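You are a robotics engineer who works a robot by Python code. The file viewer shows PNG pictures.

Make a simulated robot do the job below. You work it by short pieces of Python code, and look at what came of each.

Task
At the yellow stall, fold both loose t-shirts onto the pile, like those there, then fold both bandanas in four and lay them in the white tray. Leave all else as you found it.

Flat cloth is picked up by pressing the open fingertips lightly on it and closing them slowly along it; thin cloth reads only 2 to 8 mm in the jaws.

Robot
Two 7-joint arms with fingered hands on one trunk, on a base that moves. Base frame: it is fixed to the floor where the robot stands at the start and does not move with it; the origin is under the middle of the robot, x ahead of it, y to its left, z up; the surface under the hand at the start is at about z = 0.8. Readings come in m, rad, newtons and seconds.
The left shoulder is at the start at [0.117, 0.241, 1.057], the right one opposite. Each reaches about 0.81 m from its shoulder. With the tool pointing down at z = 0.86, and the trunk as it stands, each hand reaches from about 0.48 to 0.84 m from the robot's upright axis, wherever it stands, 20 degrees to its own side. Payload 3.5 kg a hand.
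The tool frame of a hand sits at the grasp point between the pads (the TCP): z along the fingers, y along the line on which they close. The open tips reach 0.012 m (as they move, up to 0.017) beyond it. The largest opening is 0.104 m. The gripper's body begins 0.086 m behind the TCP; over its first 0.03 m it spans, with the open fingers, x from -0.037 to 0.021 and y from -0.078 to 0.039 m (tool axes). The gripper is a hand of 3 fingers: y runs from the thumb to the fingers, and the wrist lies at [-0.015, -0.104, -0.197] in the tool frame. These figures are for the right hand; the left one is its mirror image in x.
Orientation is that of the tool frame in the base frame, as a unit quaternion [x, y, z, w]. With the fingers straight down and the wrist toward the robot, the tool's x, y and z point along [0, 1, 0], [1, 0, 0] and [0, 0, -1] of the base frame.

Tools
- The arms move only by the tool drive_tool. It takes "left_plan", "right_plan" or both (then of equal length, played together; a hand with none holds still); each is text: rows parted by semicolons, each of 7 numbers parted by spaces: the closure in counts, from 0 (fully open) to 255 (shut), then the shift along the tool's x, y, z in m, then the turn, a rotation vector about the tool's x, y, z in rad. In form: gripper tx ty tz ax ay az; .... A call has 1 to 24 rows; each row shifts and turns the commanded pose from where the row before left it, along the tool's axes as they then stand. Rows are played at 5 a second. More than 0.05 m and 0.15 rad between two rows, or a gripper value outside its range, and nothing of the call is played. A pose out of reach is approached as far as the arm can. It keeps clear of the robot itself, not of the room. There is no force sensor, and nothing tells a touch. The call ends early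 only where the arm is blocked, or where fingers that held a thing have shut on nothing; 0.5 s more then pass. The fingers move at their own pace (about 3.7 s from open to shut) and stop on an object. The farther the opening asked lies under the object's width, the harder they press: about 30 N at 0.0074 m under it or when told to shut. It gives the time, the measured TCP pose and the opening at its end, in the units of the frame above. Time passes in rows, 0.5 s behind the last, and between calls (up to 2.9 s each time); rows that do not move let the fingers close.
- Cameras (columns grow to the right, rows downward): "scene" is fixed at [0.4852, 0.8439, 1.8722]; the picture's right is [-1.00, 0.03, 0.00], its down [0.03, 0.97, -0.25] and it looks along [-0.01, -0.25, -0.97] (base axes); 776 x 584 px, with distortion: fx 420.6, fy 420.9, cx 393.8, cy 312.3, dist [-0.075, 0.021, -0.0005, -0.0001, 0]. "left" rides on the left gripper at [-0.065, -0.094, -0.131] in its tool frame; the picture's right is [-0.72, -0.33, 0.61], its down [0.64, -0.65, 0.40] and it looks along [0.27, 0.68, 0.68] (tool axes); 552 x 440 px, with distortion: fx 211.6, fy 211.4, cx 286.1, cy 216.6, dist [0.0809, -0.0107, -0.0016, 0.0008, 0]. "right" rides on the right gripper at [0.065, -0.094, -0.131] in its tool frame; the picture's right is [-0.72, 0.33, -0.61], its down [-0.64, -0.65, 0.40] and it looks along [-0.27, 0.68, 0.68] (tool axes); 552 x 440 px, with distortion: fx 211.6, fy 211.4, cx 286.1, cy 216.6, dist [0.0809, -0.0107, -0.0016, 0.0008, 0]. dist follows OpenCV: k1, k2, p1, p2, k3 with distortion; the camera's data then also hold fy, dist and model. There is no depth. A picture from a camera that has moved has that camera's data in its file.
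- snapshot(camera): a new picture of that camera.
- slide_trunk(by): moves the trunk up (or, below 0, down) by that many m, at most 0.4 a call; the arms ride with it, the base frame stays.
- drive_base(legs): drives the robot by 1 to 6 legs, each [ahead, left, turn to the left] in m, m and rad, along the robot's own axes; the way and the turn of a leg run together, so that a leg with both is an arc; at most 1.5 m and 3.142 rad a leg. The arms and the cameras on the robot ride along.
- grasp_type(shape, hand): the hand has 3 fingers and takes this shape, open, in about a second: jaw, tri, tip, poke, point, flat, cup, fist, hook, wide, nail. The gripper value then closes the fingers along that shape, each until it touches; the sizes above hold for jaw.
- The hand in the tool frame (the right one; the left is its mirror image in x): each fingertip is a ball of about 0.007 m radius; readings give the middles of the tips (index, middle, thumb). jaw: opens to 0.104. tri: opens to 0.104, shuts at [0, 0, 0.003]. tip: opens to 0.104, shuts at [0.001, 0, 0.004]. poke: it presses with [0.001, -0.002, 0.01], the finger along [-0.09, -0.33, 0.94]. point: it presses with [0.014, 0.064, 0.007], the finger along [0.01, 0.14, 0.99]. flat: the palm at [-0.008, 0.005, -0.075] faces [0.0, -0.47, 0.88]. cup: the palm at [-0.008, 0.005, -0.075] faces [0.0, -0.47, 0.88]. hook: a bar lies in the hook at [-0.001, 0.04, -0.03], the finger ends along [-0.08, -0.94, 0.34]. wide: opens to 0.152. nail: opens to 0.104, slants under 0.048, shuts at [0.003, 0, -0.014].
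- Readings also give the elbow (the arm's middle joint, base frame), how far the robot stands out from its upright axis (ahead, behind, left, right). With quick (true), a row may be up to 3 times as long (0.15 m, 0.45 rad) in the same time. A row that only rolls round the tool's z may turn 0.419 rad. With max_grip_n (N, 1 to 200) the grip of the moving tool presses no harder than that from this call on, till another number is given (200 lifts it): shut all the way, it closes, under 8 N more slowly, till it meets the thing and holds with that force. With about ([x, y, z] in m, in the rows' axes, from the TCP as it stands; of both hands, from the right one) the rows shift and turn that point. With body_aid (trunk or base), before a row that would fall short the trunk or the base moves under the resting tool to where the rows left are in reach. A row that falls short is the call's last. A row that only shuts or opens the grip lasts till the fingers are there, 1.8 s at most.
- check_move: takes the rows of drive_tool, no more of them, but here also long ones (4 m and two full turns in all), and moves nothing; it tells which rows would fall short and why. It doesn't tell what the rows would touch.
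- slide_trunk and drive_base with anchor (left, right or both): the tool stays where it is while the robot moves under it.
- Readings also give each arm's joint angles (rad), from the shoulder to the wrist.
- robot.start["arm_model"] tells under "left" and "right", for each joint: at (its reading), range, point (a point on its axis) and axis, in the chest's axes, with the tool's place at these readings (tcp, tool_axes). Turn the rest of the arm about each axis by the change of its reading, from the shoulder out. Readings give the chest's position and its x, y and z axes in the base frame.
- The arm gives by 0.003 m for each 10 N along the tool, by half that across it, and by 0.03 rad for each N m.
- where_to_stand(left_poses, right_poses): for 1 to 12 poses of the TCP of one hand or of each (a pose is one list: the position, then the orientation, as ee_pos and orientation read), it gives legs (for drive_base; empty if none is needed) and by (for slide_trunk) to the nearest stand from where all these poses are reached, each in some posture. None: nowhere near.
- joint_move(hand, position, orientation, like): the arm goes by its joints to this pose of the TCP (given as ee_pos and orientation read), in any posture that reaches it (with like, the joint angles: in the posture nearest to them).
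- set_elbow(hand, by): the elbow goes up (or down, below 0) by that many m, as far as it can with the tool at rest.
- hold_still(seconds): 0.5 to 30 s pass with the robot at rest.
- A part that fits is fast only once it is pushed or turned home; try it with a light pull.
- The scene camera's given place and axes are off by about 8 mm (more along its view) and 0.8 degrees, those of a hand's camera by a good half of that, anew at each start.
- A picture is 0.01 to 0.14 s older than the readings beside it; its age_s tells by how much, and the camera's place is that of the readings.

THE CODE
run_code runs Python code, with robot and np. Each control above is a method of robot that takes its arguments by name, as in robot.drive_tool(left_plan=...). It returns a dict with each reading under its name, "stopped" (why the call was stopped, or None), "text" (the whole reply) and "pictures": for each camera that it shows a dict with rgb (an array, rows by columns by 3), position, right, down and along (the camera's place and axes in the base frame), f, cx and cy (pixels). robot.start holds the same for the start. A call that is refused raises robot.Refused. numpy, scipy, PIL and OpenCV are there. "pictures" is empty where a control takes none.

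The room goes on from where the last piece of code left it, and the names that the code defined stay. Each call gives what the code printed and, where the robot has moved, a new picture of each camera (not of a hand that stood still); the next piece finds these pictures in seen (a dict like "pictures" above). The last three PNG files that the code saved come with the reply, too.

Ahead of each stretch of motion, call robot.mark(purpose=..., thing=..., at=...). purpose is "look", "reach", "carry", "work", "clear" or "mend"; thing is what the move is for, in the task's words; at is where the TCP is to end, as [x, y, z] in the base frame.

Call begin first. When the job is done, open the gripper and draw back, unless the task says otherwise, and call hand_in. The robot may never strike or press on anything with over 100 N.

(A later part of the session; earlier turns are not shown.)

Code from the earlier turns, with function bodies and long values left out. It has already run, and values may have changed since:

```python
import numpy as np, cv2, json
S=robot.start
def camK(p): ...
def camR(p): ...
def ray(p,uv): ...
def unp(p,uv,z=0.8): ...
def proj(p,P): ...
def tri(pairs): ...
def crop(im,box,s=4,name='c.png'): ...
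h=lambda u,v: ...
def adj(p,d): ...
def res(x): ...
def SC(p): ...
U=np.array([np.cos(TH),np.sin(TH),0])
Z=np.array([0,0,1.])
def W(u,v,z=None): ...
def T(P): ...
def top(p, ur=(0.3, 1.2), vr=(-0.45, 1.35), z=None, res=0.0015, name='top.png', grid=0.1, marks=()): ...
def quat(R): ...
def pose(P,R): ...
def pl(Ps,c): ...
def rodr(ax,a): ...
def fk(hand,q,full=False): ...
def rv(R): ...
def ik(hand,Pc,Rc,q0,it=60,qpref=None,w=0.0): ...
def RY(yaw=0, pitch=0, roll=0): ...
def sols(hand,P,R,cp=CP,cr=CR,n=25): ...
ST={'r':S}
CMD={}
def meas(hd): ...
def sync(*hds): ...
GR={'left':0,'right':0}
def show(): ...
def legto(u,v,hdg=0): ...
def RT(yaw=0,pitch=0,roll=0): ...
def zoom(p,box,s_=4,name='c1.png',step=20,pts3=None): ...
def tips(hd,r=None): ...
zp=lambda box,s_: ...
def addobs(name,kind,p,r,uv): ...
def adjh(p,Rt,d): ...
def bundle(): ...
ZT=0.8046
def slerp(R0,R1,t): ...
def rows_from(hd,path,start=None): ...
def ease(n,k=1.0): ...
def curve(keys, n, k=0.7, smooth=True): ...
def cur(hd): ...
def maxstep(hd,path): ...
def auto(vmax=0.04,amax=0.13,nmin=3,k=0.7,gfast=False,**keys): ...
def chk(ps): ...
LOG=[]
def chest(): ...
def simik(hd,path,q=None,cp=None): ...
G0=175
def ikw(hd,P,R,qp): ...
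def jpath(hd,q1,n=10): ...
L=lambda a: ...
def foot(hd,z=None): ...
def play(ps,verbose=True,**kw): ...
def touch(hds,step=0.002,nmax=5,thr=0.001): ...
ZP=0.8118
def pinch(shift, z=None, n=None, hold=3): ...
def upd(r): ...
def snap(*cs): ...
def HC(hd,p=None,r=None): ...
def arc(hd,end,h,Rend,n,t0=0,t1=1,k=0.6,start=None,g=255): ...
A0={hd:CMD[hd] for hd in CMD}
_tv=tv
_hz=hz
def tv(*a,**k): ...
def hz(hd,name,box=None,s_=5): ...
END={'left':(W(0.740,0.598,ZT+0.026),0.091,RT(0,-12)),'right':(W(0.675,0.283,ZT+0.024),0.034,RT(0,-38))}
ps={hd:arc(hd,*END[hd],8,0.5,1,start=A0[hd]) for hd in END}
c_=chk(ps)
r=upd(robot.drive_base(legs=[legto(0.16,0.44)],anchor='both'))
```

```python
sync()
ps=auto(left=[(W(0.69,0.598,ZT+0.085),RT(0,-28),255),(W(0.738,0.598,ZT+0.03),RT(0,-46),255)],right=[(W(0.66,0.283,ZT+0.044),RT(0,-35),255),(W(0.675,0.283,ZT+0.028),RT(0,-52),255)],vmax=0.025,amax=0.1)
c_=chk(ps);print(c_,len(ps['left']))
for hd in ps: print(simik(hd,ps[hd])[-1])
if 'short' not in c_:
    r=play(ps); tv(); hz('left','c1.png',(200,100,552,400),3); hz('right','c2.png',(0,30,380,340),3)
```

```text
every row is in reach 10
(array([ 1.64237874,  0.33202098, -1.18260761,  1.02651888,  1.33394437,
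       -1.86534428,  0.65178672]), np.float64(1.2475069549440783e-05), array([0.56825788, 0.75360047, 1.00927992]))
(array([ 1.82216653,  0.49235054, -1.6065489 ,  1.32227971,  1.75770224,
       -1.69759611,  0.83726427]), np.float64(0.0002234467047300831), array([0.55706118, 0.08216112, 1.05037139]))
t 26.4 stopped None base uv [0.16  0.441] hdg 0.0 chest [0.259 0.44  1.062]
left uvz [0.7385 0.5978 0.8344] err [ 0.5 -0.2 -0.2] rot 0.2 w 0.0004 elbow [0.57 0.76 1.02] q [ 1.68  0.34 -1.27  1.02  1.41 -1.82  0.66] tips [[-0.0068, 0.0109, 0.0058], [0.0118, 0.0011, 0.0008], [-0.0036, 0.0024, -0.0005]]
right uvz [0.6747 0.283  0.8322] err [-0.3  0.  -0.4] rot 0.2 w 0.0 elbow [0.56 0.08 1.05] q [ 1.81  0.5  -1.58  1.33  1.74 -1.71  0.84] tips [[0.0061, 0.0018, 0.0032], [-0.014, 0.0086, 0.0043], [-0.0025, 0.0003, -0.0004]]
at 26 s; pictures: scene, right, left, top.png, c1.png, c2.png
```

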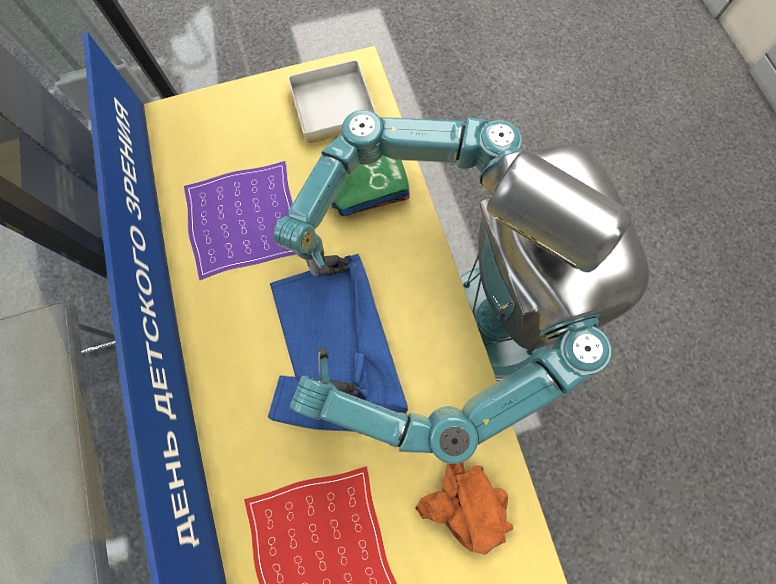

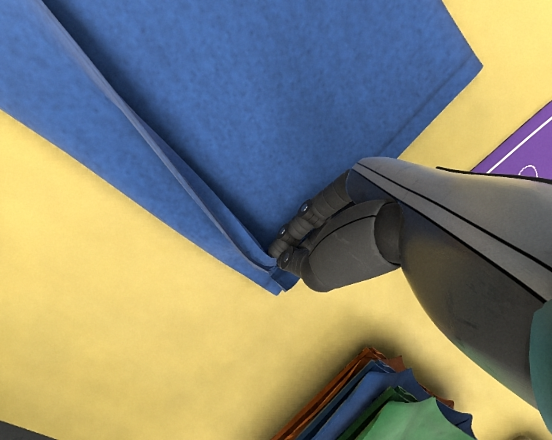

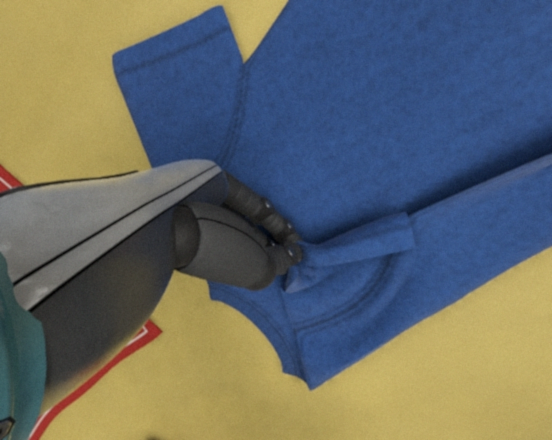

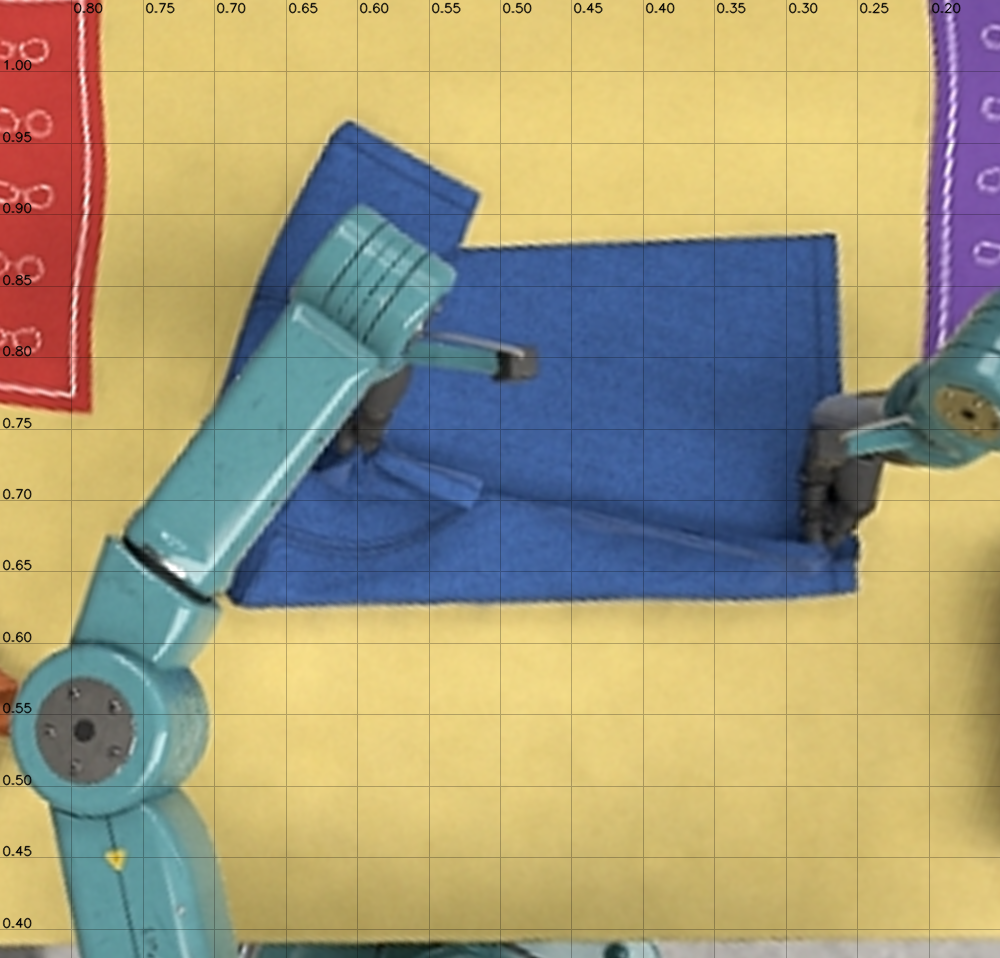

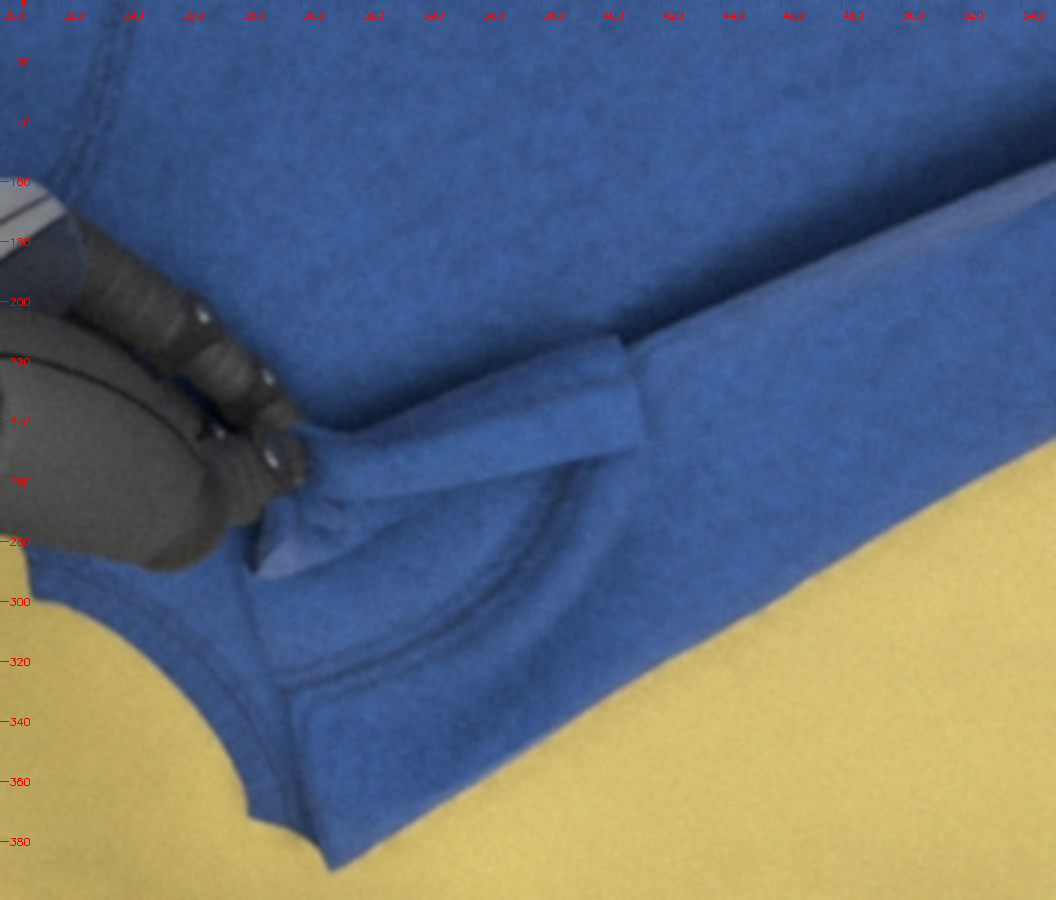

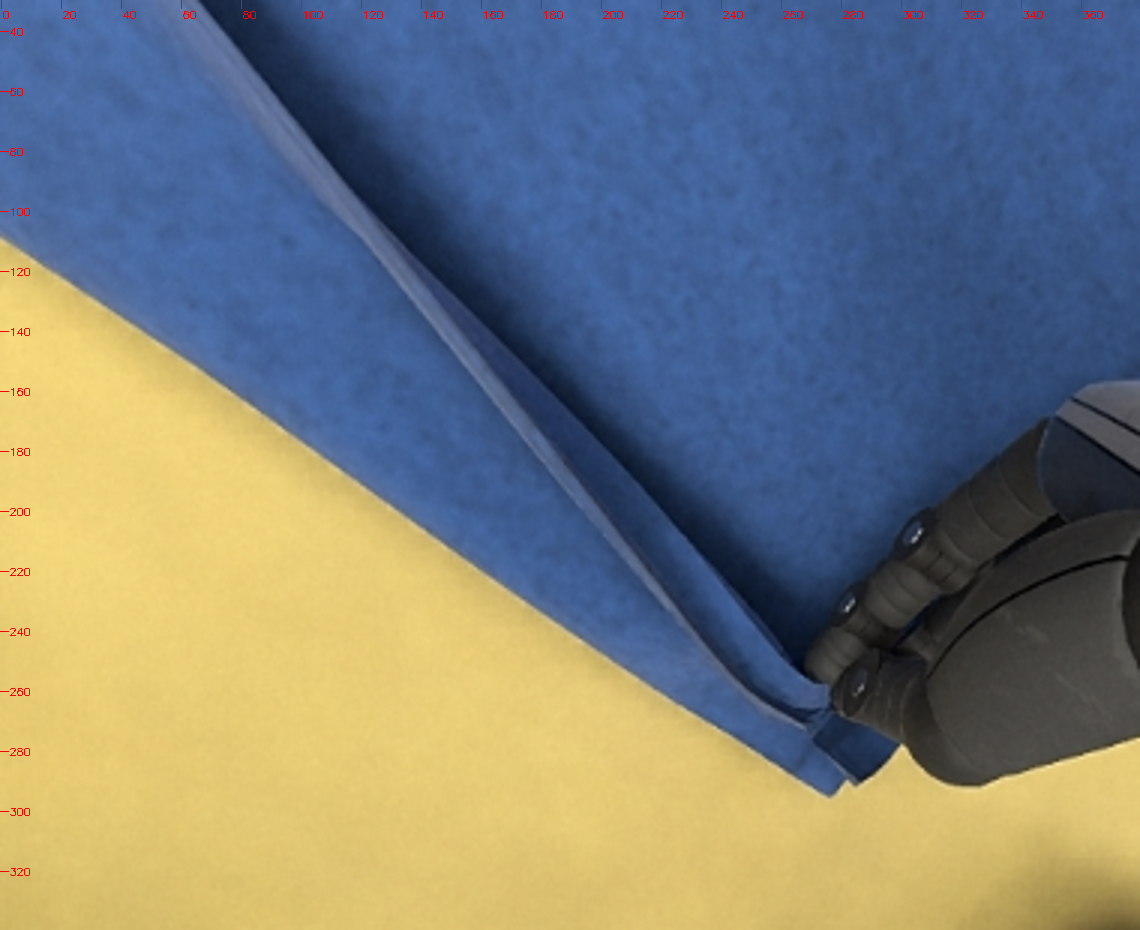

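```python
robot.mark(purpose='clear',thing='blue t-shirt',at=L(W(0.80,0.598,ZT+0.07)))
ps={}
for hd,du in(('left',-0.008),('right',-0.006)):
    P,R=CMD[hd]; P1_=P+du*U-0.005*Z; p=[(P+(P1_-P)*0.5,R,255),(P1_,R,255)]
    for i in range(1,6): p.append((P1_-R[:,1]*0.002*i+U*0.002*i,R,255-16*i))
    Pe=p[-1][0]
    p+=curve([p[-1],(Pe+U*0.03+Z*0.008,slerp(R,RT(),0.25),G0),(Pe+U*0.09+Z*0.04,RT(0,-10),G0)],8,k=0.5)
    ps[hd]=p
c_=chk(ps);print(c_,[maxstep(hd,ps[hd]) for hd in ps])
if 'short' not in c_:
    r=play(ps); tv()
```

```text
every row is in reach [(np.float64(0.015691188721052966), np.float64(0.09938168115830628)), (np.float64(0.015588578898477467), np.float64(0.11594529468469175))]
t 29.9 stopped None base uv [0.16  0.441] hdg 0.0 chest [0.259 0.44  1.063]
left uvz [0.8237 0.5984 0.8772] err [0.7 0.4 0.4] rot 0.2 w 0.0321 elbow [0.56 0.8  1.03] q [ 1.73  0.5  -1.28  1.4   1.07 -1.47  0.84] tips [[-0.0055, 0.0236, 0.0036], [0.0106, 0.0225, 0.0045], [0.0009, -0.024, 0.0033]]
right uvz [0.7627 0.2834 0.8759] err [-0.1  0.4  0.4] rot 0.2 w 0.0331 elbow [0.53 0.04 1.08] q [ 1.94  0.65 -1.6   1.72  1.24 -1.36  1.1 ] tips [[0.0062, 0.0221, 0.0042], [-0.0116, 0.0229, 0.0042], [0.0004, -0.0244, 0.0023]]
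at 30 s; pictures: scene, right, left, top.png
```

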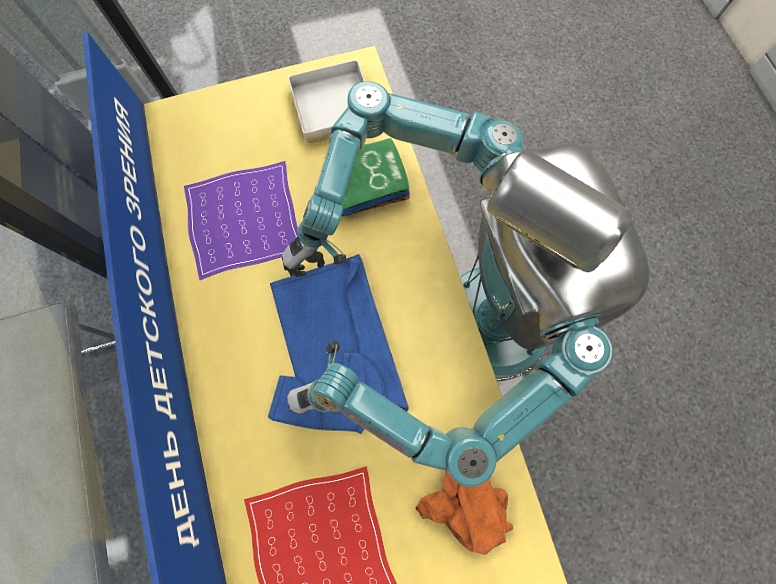

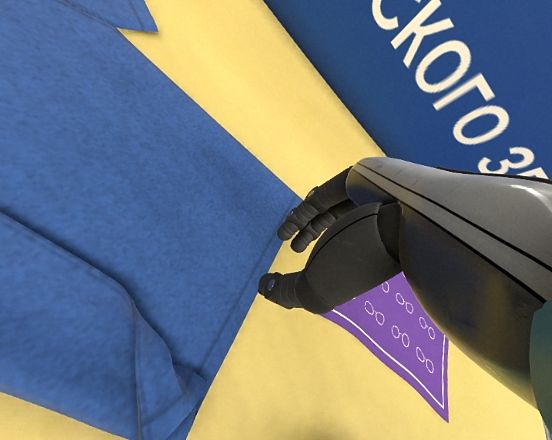

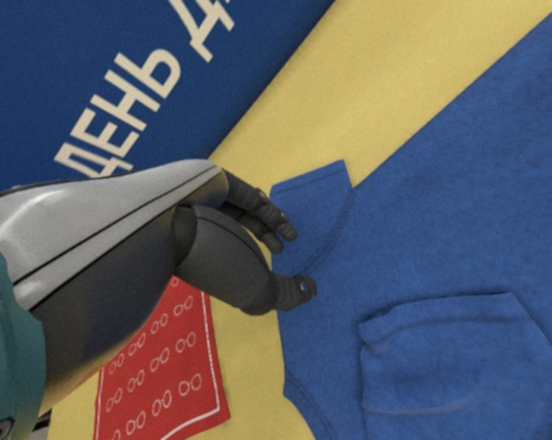

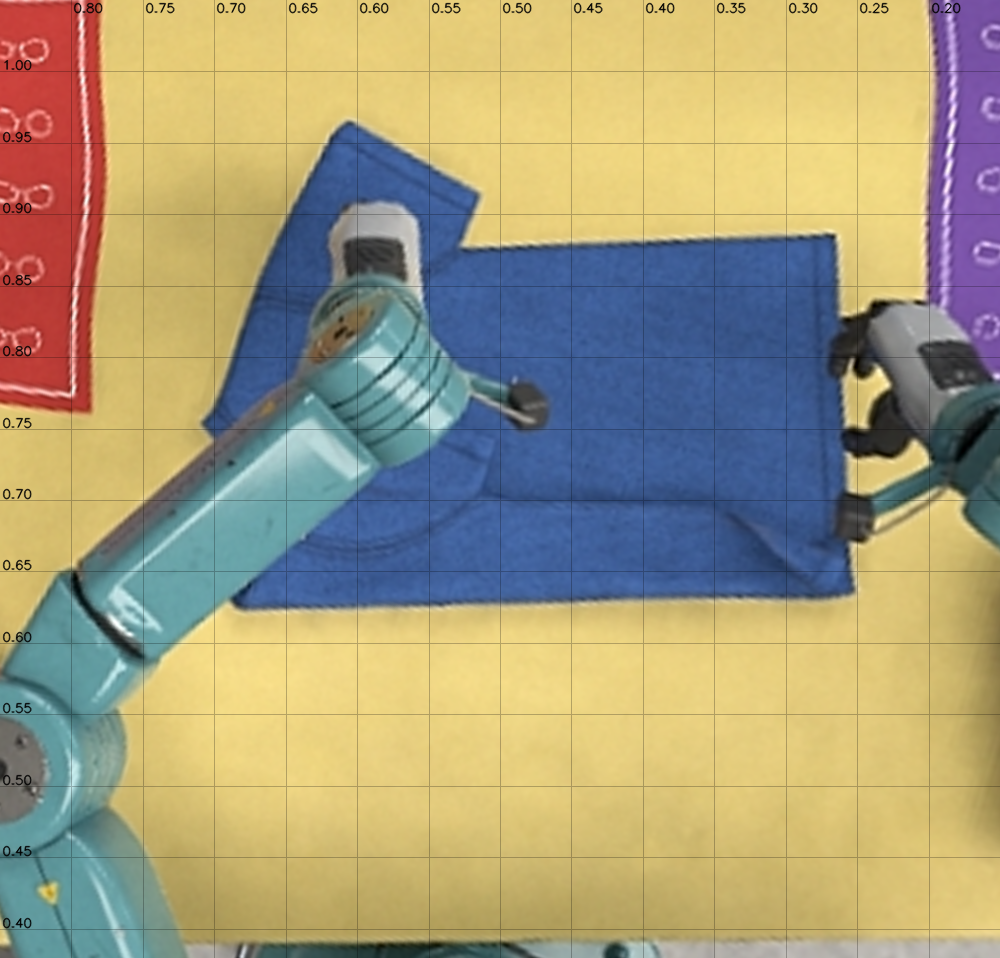

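```python
G1=195
robot.mark(purpose='reach',thing='blue t-shirt, far sleeve and hem corner',at=L(W(0.933,0.597,ZP)))
ps=auto(left=[(W(0.925,0.597,ZT+0.04),RT(),G1),(W(0.933,0.597,ZT+0.014),RT(),G1)],right=[(W(0.857,0.284,ZT+0.04),RT(),G1),(W(0.864,0.284,ZT+0.014),RT(),G1)],vmax=0.03,k=0.9,gfast=True)
for hd in ps: P,R,g=ps[hd][-1]; ps[hd]+= [(np.r_[P[:2],0.8150],R,g),(np.r_[P[:2],0.8122],R,g)]
c_=chk(ps);print(c_,len(ps['left']))
if 'short' not in c_:
    r=play(ps); hz('left','c1.png'); hz('right','c2.png')
```

```text
every row is in reach 9
t 32.2 stopped None base uv [0.16  0.441] hdg 0.0 chest [0.259 0.44  1.063]
left uvz [0.9331 0.597  0.814 ] err [ 0.1 -0.   1.8] rot 0.1 w 0.0236 elbow [0.57 0.73 1.01] q [ 1.65  0.24 -1.29  0.8   0.92 -1.06  0.61] tips [[-0.0059, 0.0191, 0.0045], [0.0103, 0.019, 0.0033], [0.0002, -0.0205, 0.0023]]
right uvz [0.8641 0.2842 0.8135] err [0.1 0.2 1.3] rot 0.3 w 0.0241 elbow [0.56 0.08 1.04] q [ 1.79  0.5  -1.65  1.35  1.01 -1.07  1.02] tips [[0.0059, 0.0193, 0.0044], [-0.0107, 0.0189, 0.0036], [0.0003, -0.0205, 0.0029]]
at 32 s; pictures: scene, right, left, c1.png, c2.png
```

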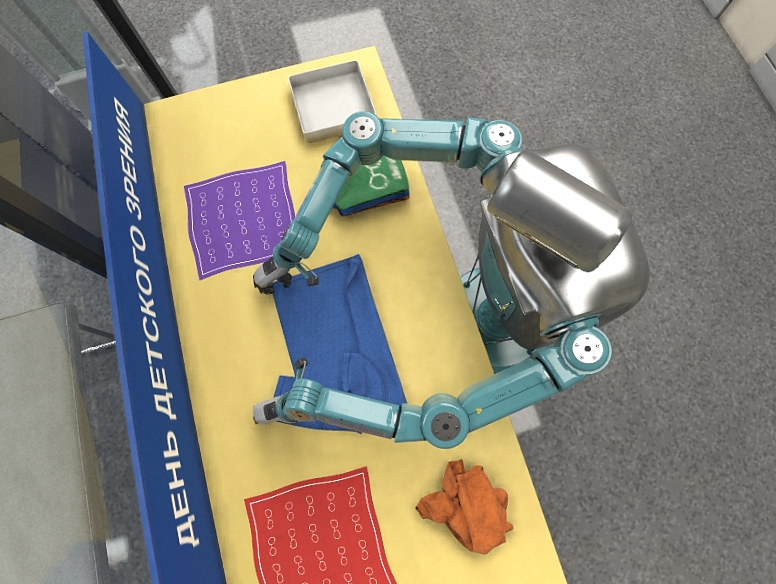

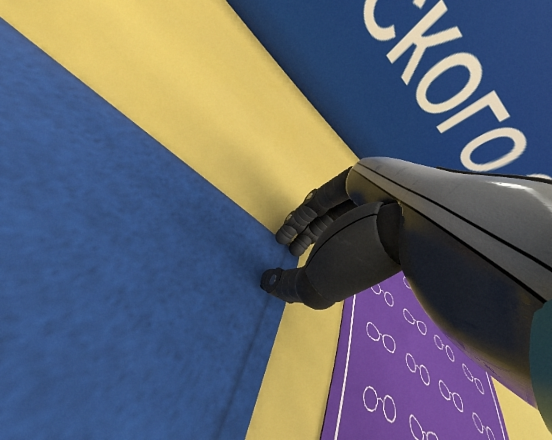

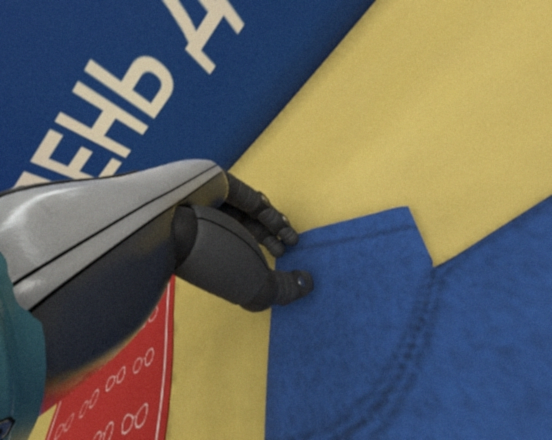

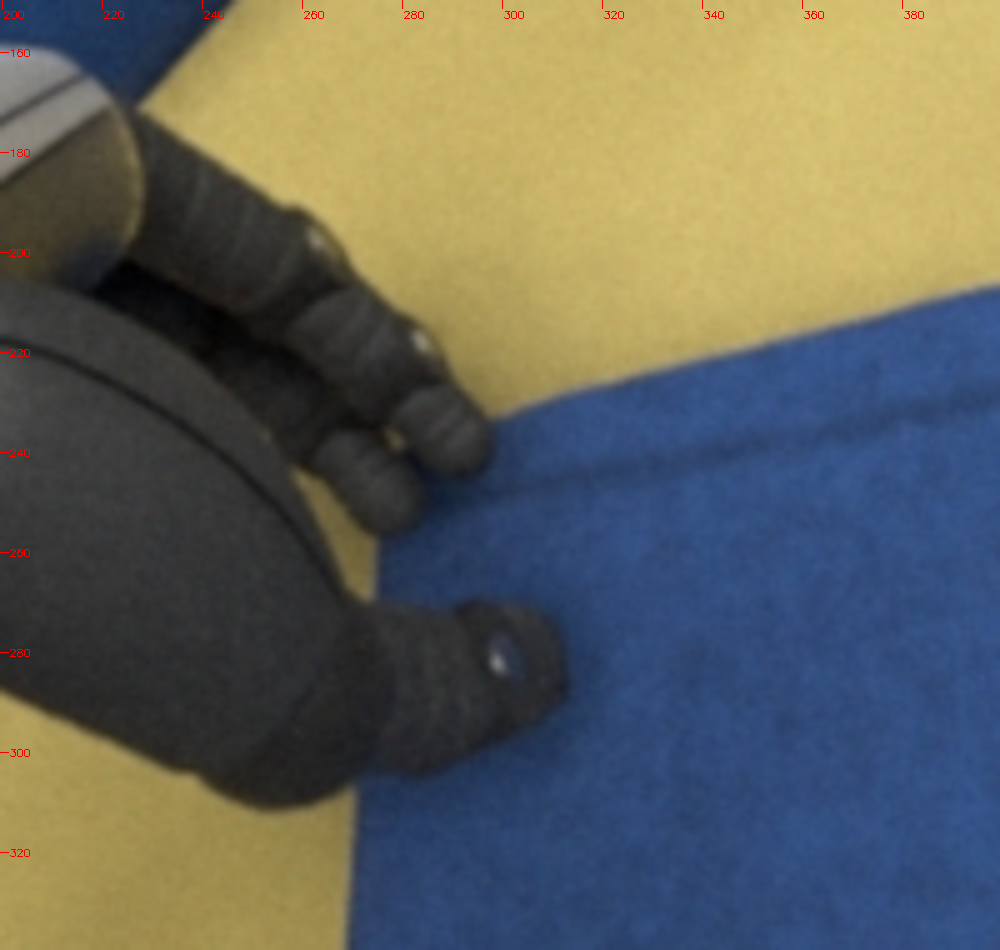

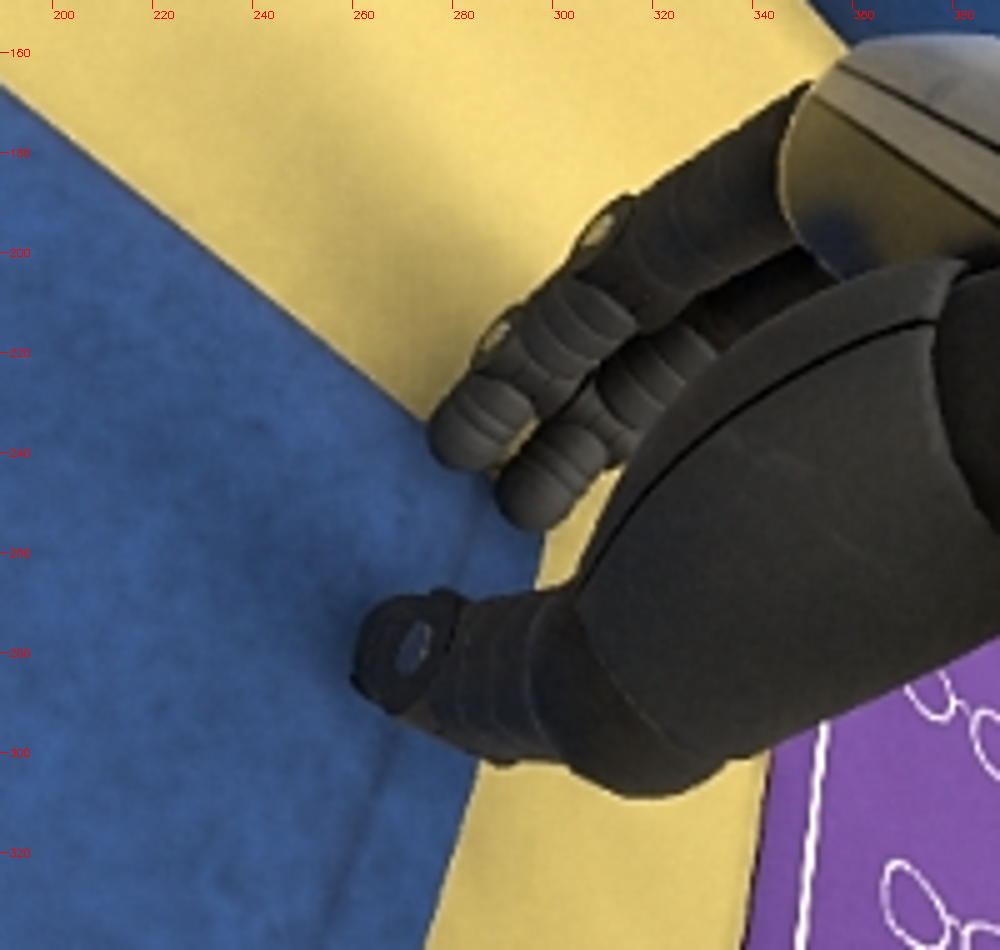

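```python
robot.mark(purpose='work',thing='blue t-shirt, fold far side in',at=L(W(0.686,0.597,ZT+0.03)))
r=pinch({'left':-0.014,'right':-0.014},z=ZP,hold=2)
A0={hd:CMD[hd] for hd in CMD}
END={'left':(W(0.686,0.597,ZT+0.034),0.095,RT(0,40)),'right':(W(0.765,0.284,ZT+0.03),0.036,RT(0,40))}
full={hd:arc(hd,*END[hd],16) for hd in END}
print(chk(full))
for hd in full: print(simik(hd,full[hd])[-1])
ps={hd:arc(hd,*END[hd],6,0,0.3) for hd in END}
r=play(ps); hz('left','c1.png'); hz('right','c2.png')
```

```text
{'stopped in row 7 (left hand)': 'the held thing left the tool; the commanded pose is now the measured one'}
STOPPED t: 34.7
left_ee_pos: [0.749, 0.8004, 0.8145]
left_orientation: [0.616, 0.787, 0.0, -0.002]
left_width: 0.0
left_shape: jaw
left_fingertips: [[-0.0054, -0.0007, 0.0026], [0.0112, 0.0012, 0.0035], [0.0022, 0.0097, -0.0012]]
left_joint angles: [1.655, 0.314, -1.328, 0.944, 0.922, -1.093, 0.695]
left_elbow: [0.374, 0.862, 1.008]
right_ee_pos: [0.7575, 0.4791, 0.8127]
right_orientation: [0.616, 0.788, 0.0, 0.0]
right_width: 0.0032
right_shape: jaw
right_fingertips: [[0.0071, 0.0087, 0.0025], [-0.0121, 0.0068, 0.003], [0.0, -0.0032, 0.0004]]
right_joint angles: [1.794, 0.538, -1.649, 1.435, 0.984, -1.093, 1.065]
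right_elbow: [0.519, 0.2, 1.041]
left joints allow a turn about the tool's z of: [0.698, -0.698]
right joints allow a turn about the tool's z of: [1.396, -1.396]
trunk travel left (down, up): [-0.157, 0.597]
robot x, y, heading: [0.0496, 0.4666, 0.242]
stands out: [0.8, 0.24, 0.38, 0.44]
chest position: [0.146, 0.4893, 1.0625]
chest axes: [[0.9349, 0.2301, -0.2701], [-0.239, 0.971, 0.0], [0.2623, 0.0645, 0.9628]]
stopped in row 7 (left hand): the held thing left the tool; the commanded pose is now the measured one
t 34.7 stopped stopped in row 7 (left hand): the held thing left the tool; the commanded pose is now the measured one base uv [0.16  0.441] hdg 0.0 chest [0.259 0.44  1.062]
left uvz [0.9189 0.5977 0.8145] err [-0.1  0.7  2.7] rot 0.2 w 0.0 elbow [0.57 0.75 1.01] q [ 1.66  0.31 -1.33  0.94  0.92 -1.09  0.7 ] tips [[-0.0054, -0.0007, 0.0026], [0.0112, 0.0012, 0.0035], [0.0022, 0.0097, -0.0012]]
right uvz [0.8502 0.2837 0.8127] err [ 0.2 -0.3  0.9] rot 0.1 w 0.0032 elbow [0.55 0.07 1.04] q [ 1.79  0.54 -1.65  1.44  0.98 -1.09  1.06] tips [[0.0071, 0.0087, 0.0025], [-0.0121, 0.0068, 0.003], [0.0, -0.0032, 0.0004]]
every row is in reach
(array([ 1.31896962,  0.86132616, -1.63930405,  2.45141795, -0.35001707,
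       -1.60362997,  1.60667294]), np.float64(1.0884819621665163e-06), array([0.46628365, 0.89061367, 0.94596221]))
(array([ 1.58689689,  0.79003984, -1.80176348,  2.18002406, -0.19596622,
       -1.41045059,  1.76728284]), np.float64(0.00024115762690921254), array([0.50073768, 0.00486522, 0.99163419]))
t 36.4 stopped None base uv [0.16  0.441] hdg 0.0 chest [0.259 0.44  1.063]
left uvz [0.8603 0.5977 0.8975] err [0.3 0.7 2.1] rot 0.2 w 0.0 elbow [0.54 0.83 1.02] q [ 1.69  0.59 -1.31  1.61  0.73 -1.27  1.04] tips [[-0.0082, 0.002, 0.002], [0.0112, 0.0031, 0.0035], [0.0009, 0.0089, -0.001]]
right uvz [0.8291 0.2841 0.8469] err [0.6 0.1 0.2] rot 0.4 w 0.0021 elbow [0.53 0.04 1.04] q [ 1.8   0.66 -1.65  1.75  0.71 -1.15  1.31] tips [[0.0059, 0.0081, 0.0044], [-0.0117, 0.0073, 0.0032], [-0.0007, -0.0033, 0.0009]]
at 37 s; pictures: scene, right, left, c1.png, c2.png
```

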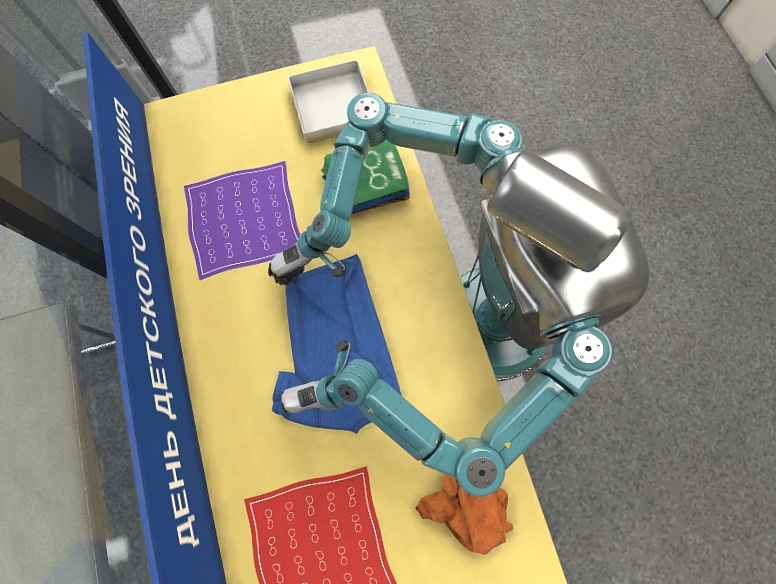

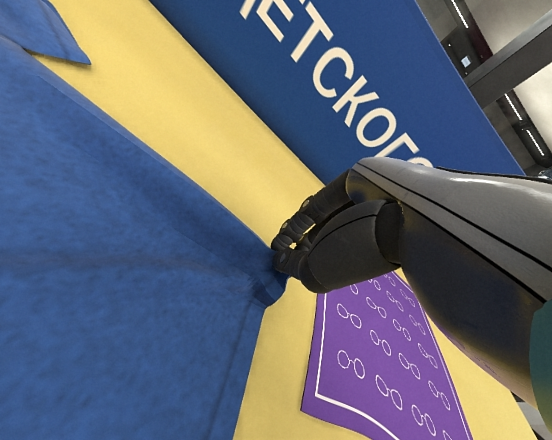

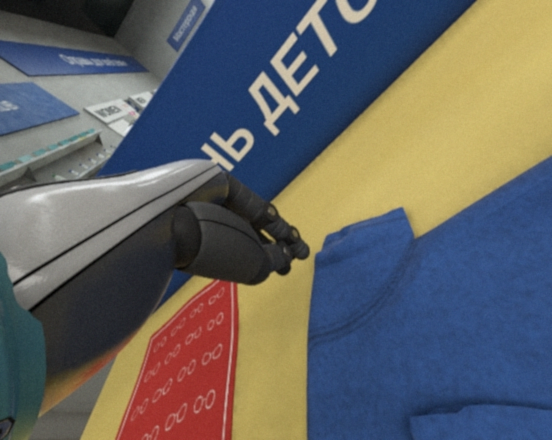

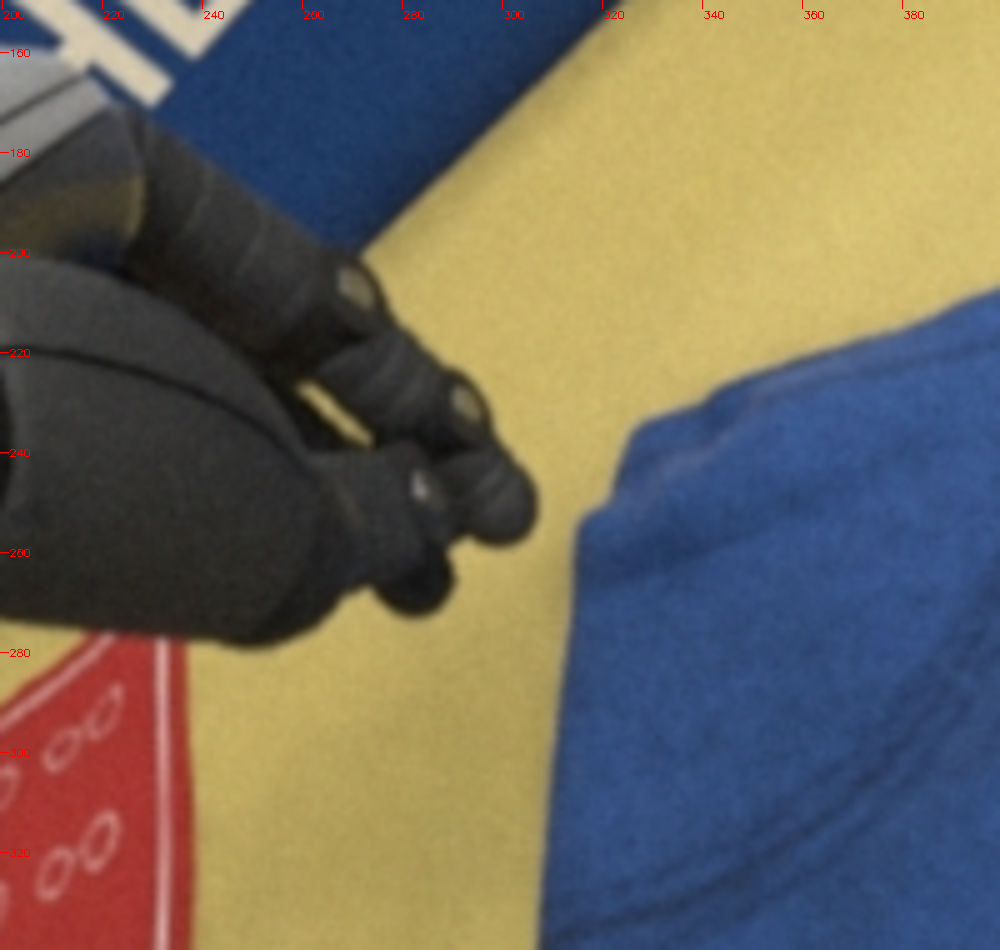

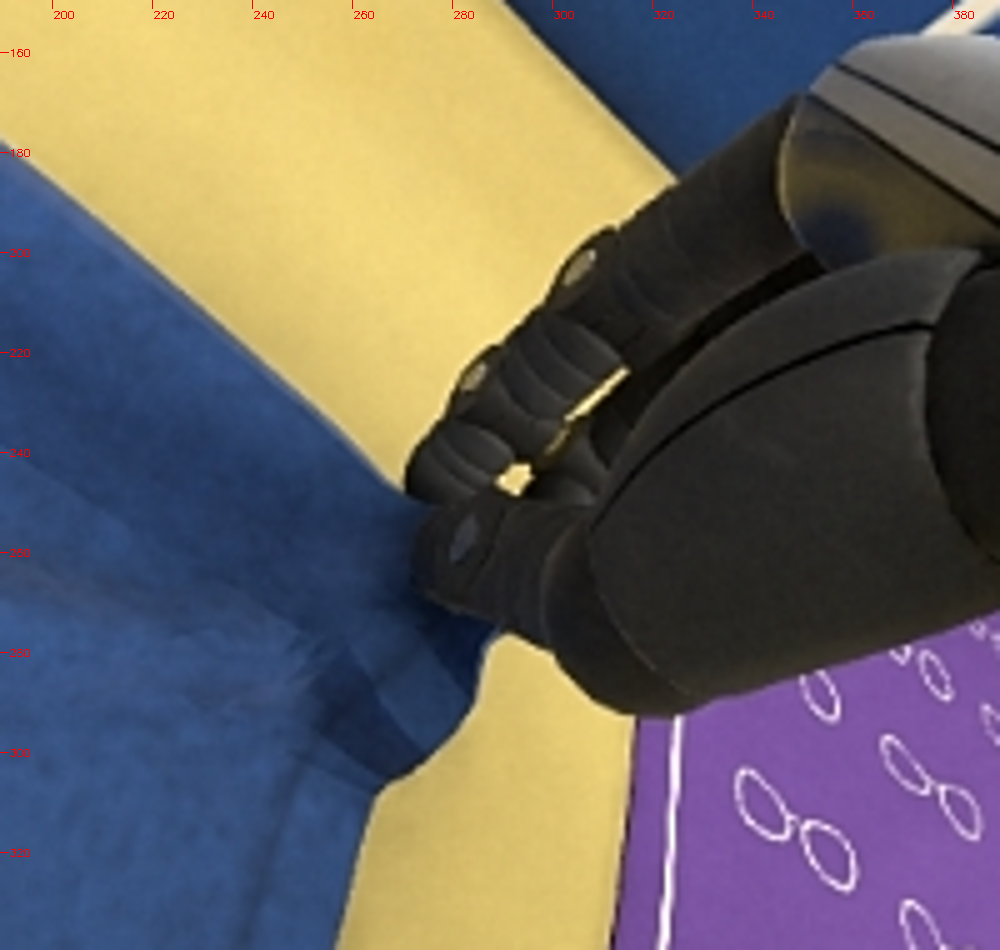

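```python
sync('left')
class Halt(Exception): pass
def play(ps,verbose=True,**kw):
    n=len(next(iter(ps.values()))); nch=-(-n//24); sz=-(-n//nch)
    for i in range(0,n,sz):
        a={hd+'_plan':'; '.join(rows_from(hd,p[i:i+sz])) for hd,p in ps.items()}
        r=upd(robot.drive_tool(**a,**kw))
        for hd,p in ps.items():
            e=p[i:i+sz][-1]; CMD[hd]=(e[0],e[1]); GR[hd]=int(round(e[2]))
        LOG.append(r['text'])
        extra=[k for k in r if k not in S and 'allow a turn' not in k]
        if extra: print({k:r[k] for k in extra})
        if r['stopped']:
            show(); sync(*ps.keys()); raise Halt(r['stopped'])
    if verbose: show()
    return r
tv(); tv((0.75,1.05),(0.45,0.75),0.0004,'c1.png',cam='left',z=ZT+0.005)
```

```text
at 38 s; pictures: top.png, c1.png
```

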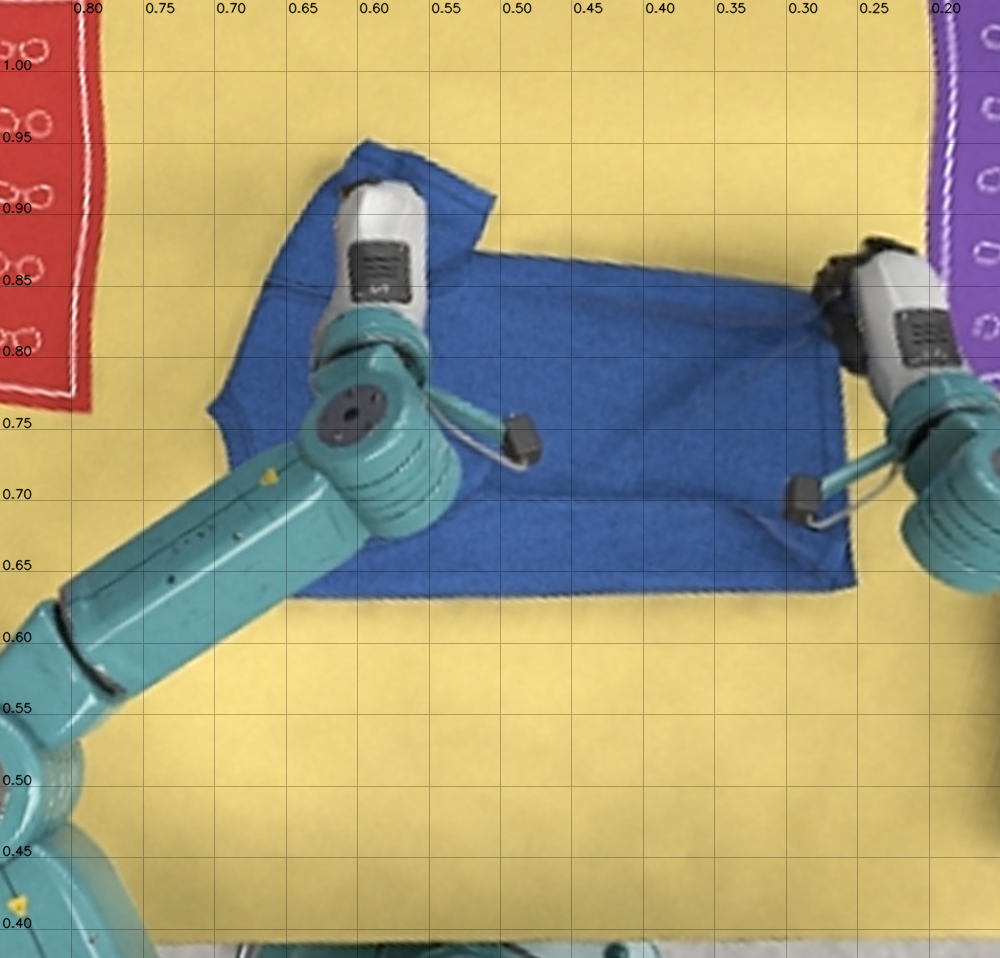

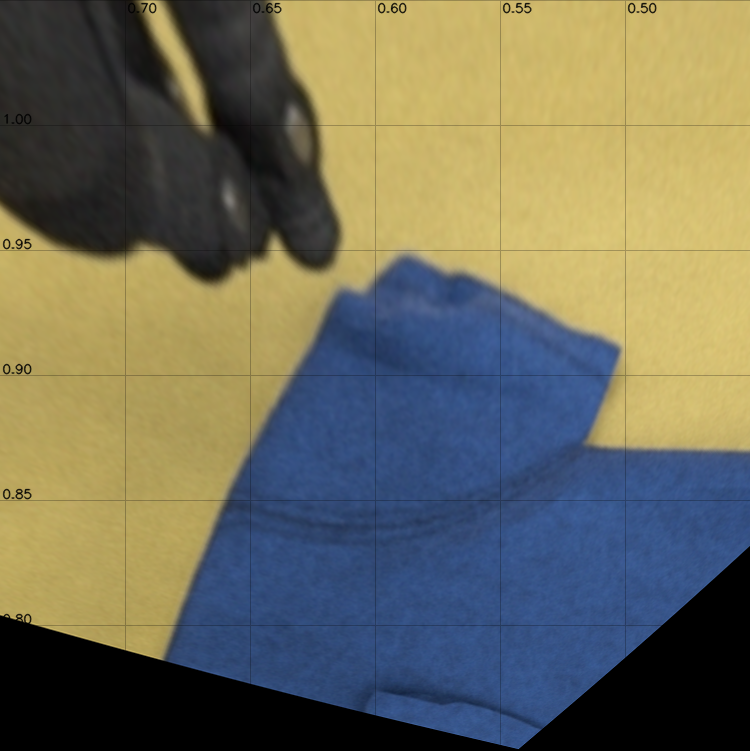

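```python
robot.mark(purpose='mend',thing='blue t-shirt, far sleeve',at=L(W(0.917,0.591,ZP)))
def down(ps,zs=(0.8150,0.8122)):
    for hd in ps:
        P,R,g=ps[hd][-1]; ps[hd]=ps[hd]+[(np.r_[P[:2],z_],R,g) for z_ in zs]
    return ps
ps=down(auto(left=[(W(0.912,0.591,ZT+0.045),RT(),G0),(W(0.917,0.591,ZT+0.014),RT(),G0)],vmax=0.022,k=0.9,gfast=True))
r=play(ps)
def pinch(shift,z=None,n=None,hold=2,gend=255,**kw):
    n=n or max(2,int(np.ceil(max(gend-GR[hd] for hd in shift)/12)))
    ps={}
    for hd,sft in shift.items():
        P,R=CMD[hd]; p=[]
        for i in range(1,n+1):
            Q=P+R[:,1]*sft*i/n
            if z is not None: Q=np.r_[Q[:2],z[hd] if isinstance(z,dict) else z]
            p.append((Q,R,GR[hd]+(gend-GR[hd])*i/n))
        ps[hd]=p+[p[-1]]*hold
    return play(ps,**kw)
r=pinch({'left':-0.014},z=ZP,max_grip_n=12)
hz('left','c1.png')
```

```text
t 39.9 stopped None base uv [0.16  0.441] hdg 0.0 chest [0.259 0.44  1.063]
left uvz [0.9169 0.5899 0.8142] err [-0.1 -1.1  2. ] rot 0.2 w 0.0308 elbow [0.57 0.74 1.  ] q [ 1.64  0.3  -1.31  0.96  0.89 -1.1   0.71] tips [[-0.0063, 0.0238, 0.004], [0.0115, 0.0241, 0.0035], [0.0, -0.0248, 0.0035]]
right uvz [0.8287 0.2841 0.8477] err [0.2 0.1 1. ] rot 0.3 w 0.0021 elbow [0.53 0.04 1.05] q [ 1.81  0.66 -1.64  1.75  0.7  -1.15  1.31] tips [[0.0059, 0.0081, 0.0044], [-0.0117, 0.0073, 0.0032], [-0.0007, -0.0033, 0.0009]]
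t 42.2 stopped None base uv [0.16  0.441] hdg 0.0 chest [0.259 0.44  1.062]
left uvz [0.903  0.5905 0.8129] err [ 0.  -0.5  1.1] rot 0.3 w 0.0099 elbow [0.57 0.76 1.  ] q [ 1.64  0.36 -1.34  1.08  0.89 -1.13  0.78] tips [[-0.0059, 0.0095, 0.0034], [0.0106, 0.0085, 0.0029], [-0.0017, -0.0055, 0.0013]]
right uvz [0.8288 0.284  0.8476] err [0.3 0.  0.9] rot 0.3 w 0.0021 elbow [0.53 0.04 1.04] q [ 1.81  0.66 -1.64  1.75  0.71 -1.15  1.31] tips [[0.0059, 0.0081, 0.0044], [-0.0117, 0.0073, 0.0032], [-0.0007, -0.0033, 0.0009]]
at 42 s; pictures: scene, left, c1.png
```

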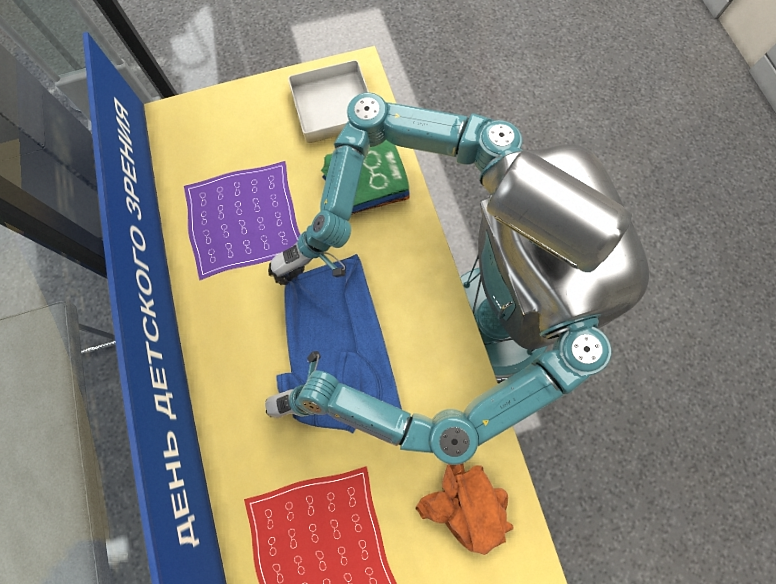

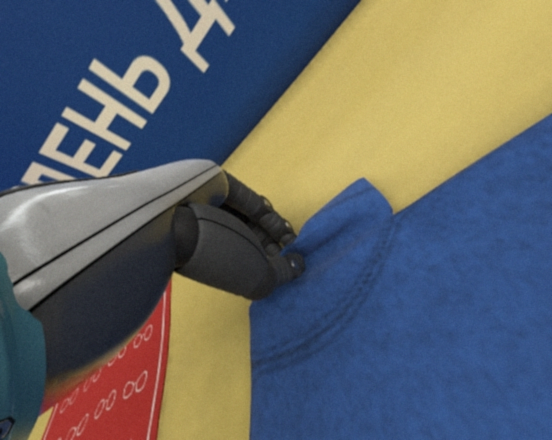

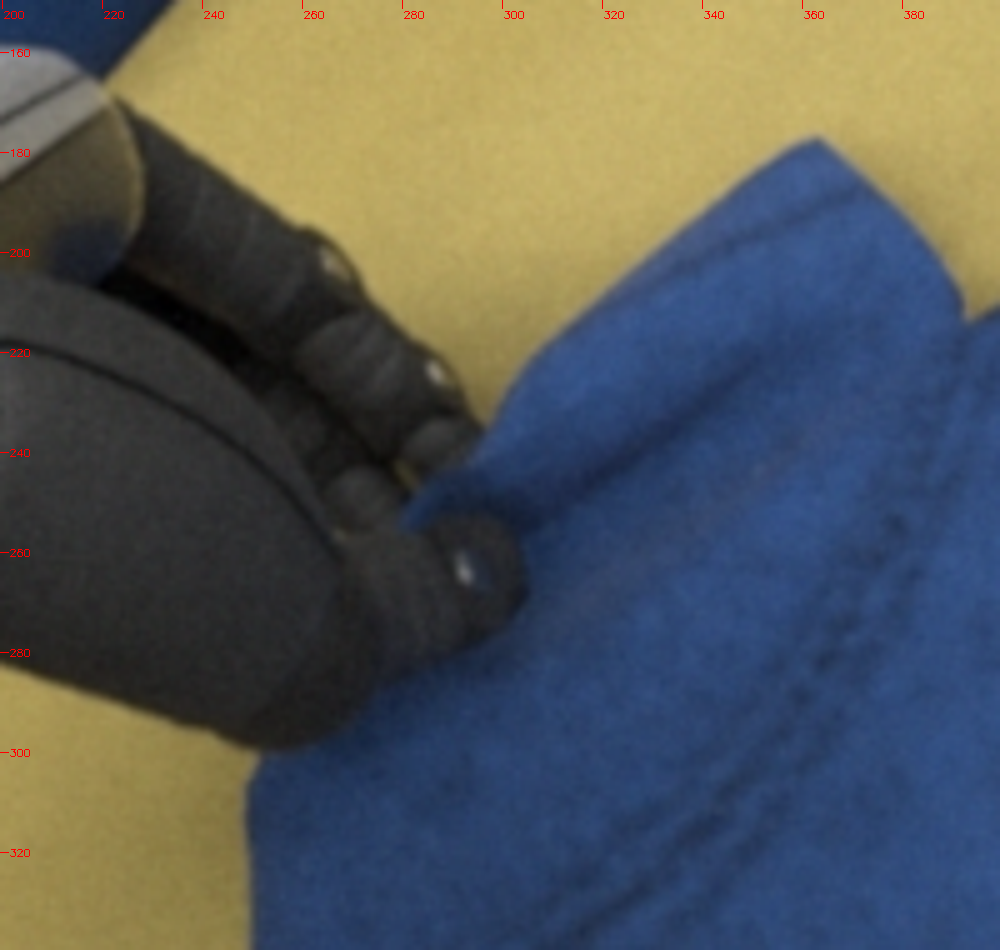

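```python
robot.mark(purpose='work',thing='blue t-shirt, fold far side in',at=L(W(0.716,0.591,ZT+0.034)))
ps={'left':arc('left',W(0.718,0.591,ZT+0.036),0.075,RT(0,36),16),
    'right':[cur('right')]*5+curve([cur('right'),(W(0.803,0.284,ZT+0.052),RT(0,24),255),(W(0.772,0.284,ZT+0.032),RT(0,38),255)],11)}
c_=chk(ps);print(c_,[maxstep(hd,ps[hd]) for hd in ps])
if 'short' not in c_:
    r=play(ps); tv(); tv((0.55,0.95),(0.15,0.8),0.0006,'c1.png',cam='right')
```

```text
every row is in reach [(np.float64(0.021013181054490238), np.float64(0.05248162261388863)), (np.float64(0.0077836447780346395), np.float64(0.05758226860167576))]
t 45.9 stopped None base uv [0.16  0.441] hdg 0.0 chest [0.259 0.44  1.063]
left uvz [0.7173 0.5903 0.8409] err [-0.7 -0.7  0.3] rot 0.1 w 0.0087 elbow [0.48 0.88 0.95] q [ 1.35  0.83 -1.53  2.35 -0.17 -1.52  1.55] tips [[-0.0059, 0.0095, 0.0034], [0.0111, 0.009, 0.0025], [-0.0012, -0.0052, 0.0012]]
right uvz [0.7717 0.2839 0.8365] err [-0.3 -0.1 -0.1] rot 0.5 w 0.0019 elbow [0.5  0.   0.99] q [ 1.59  0.79 -1.76  2.16 -0.12 -1.37  1.72] tips [[0.0071, 0.008, 0.0038], [-0.0117, 0.0073, 0.0032], [0.0005, -0.0035, 0.0007]]
at 46 s; pictures: scene, right, left, top.png, c1.png
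```

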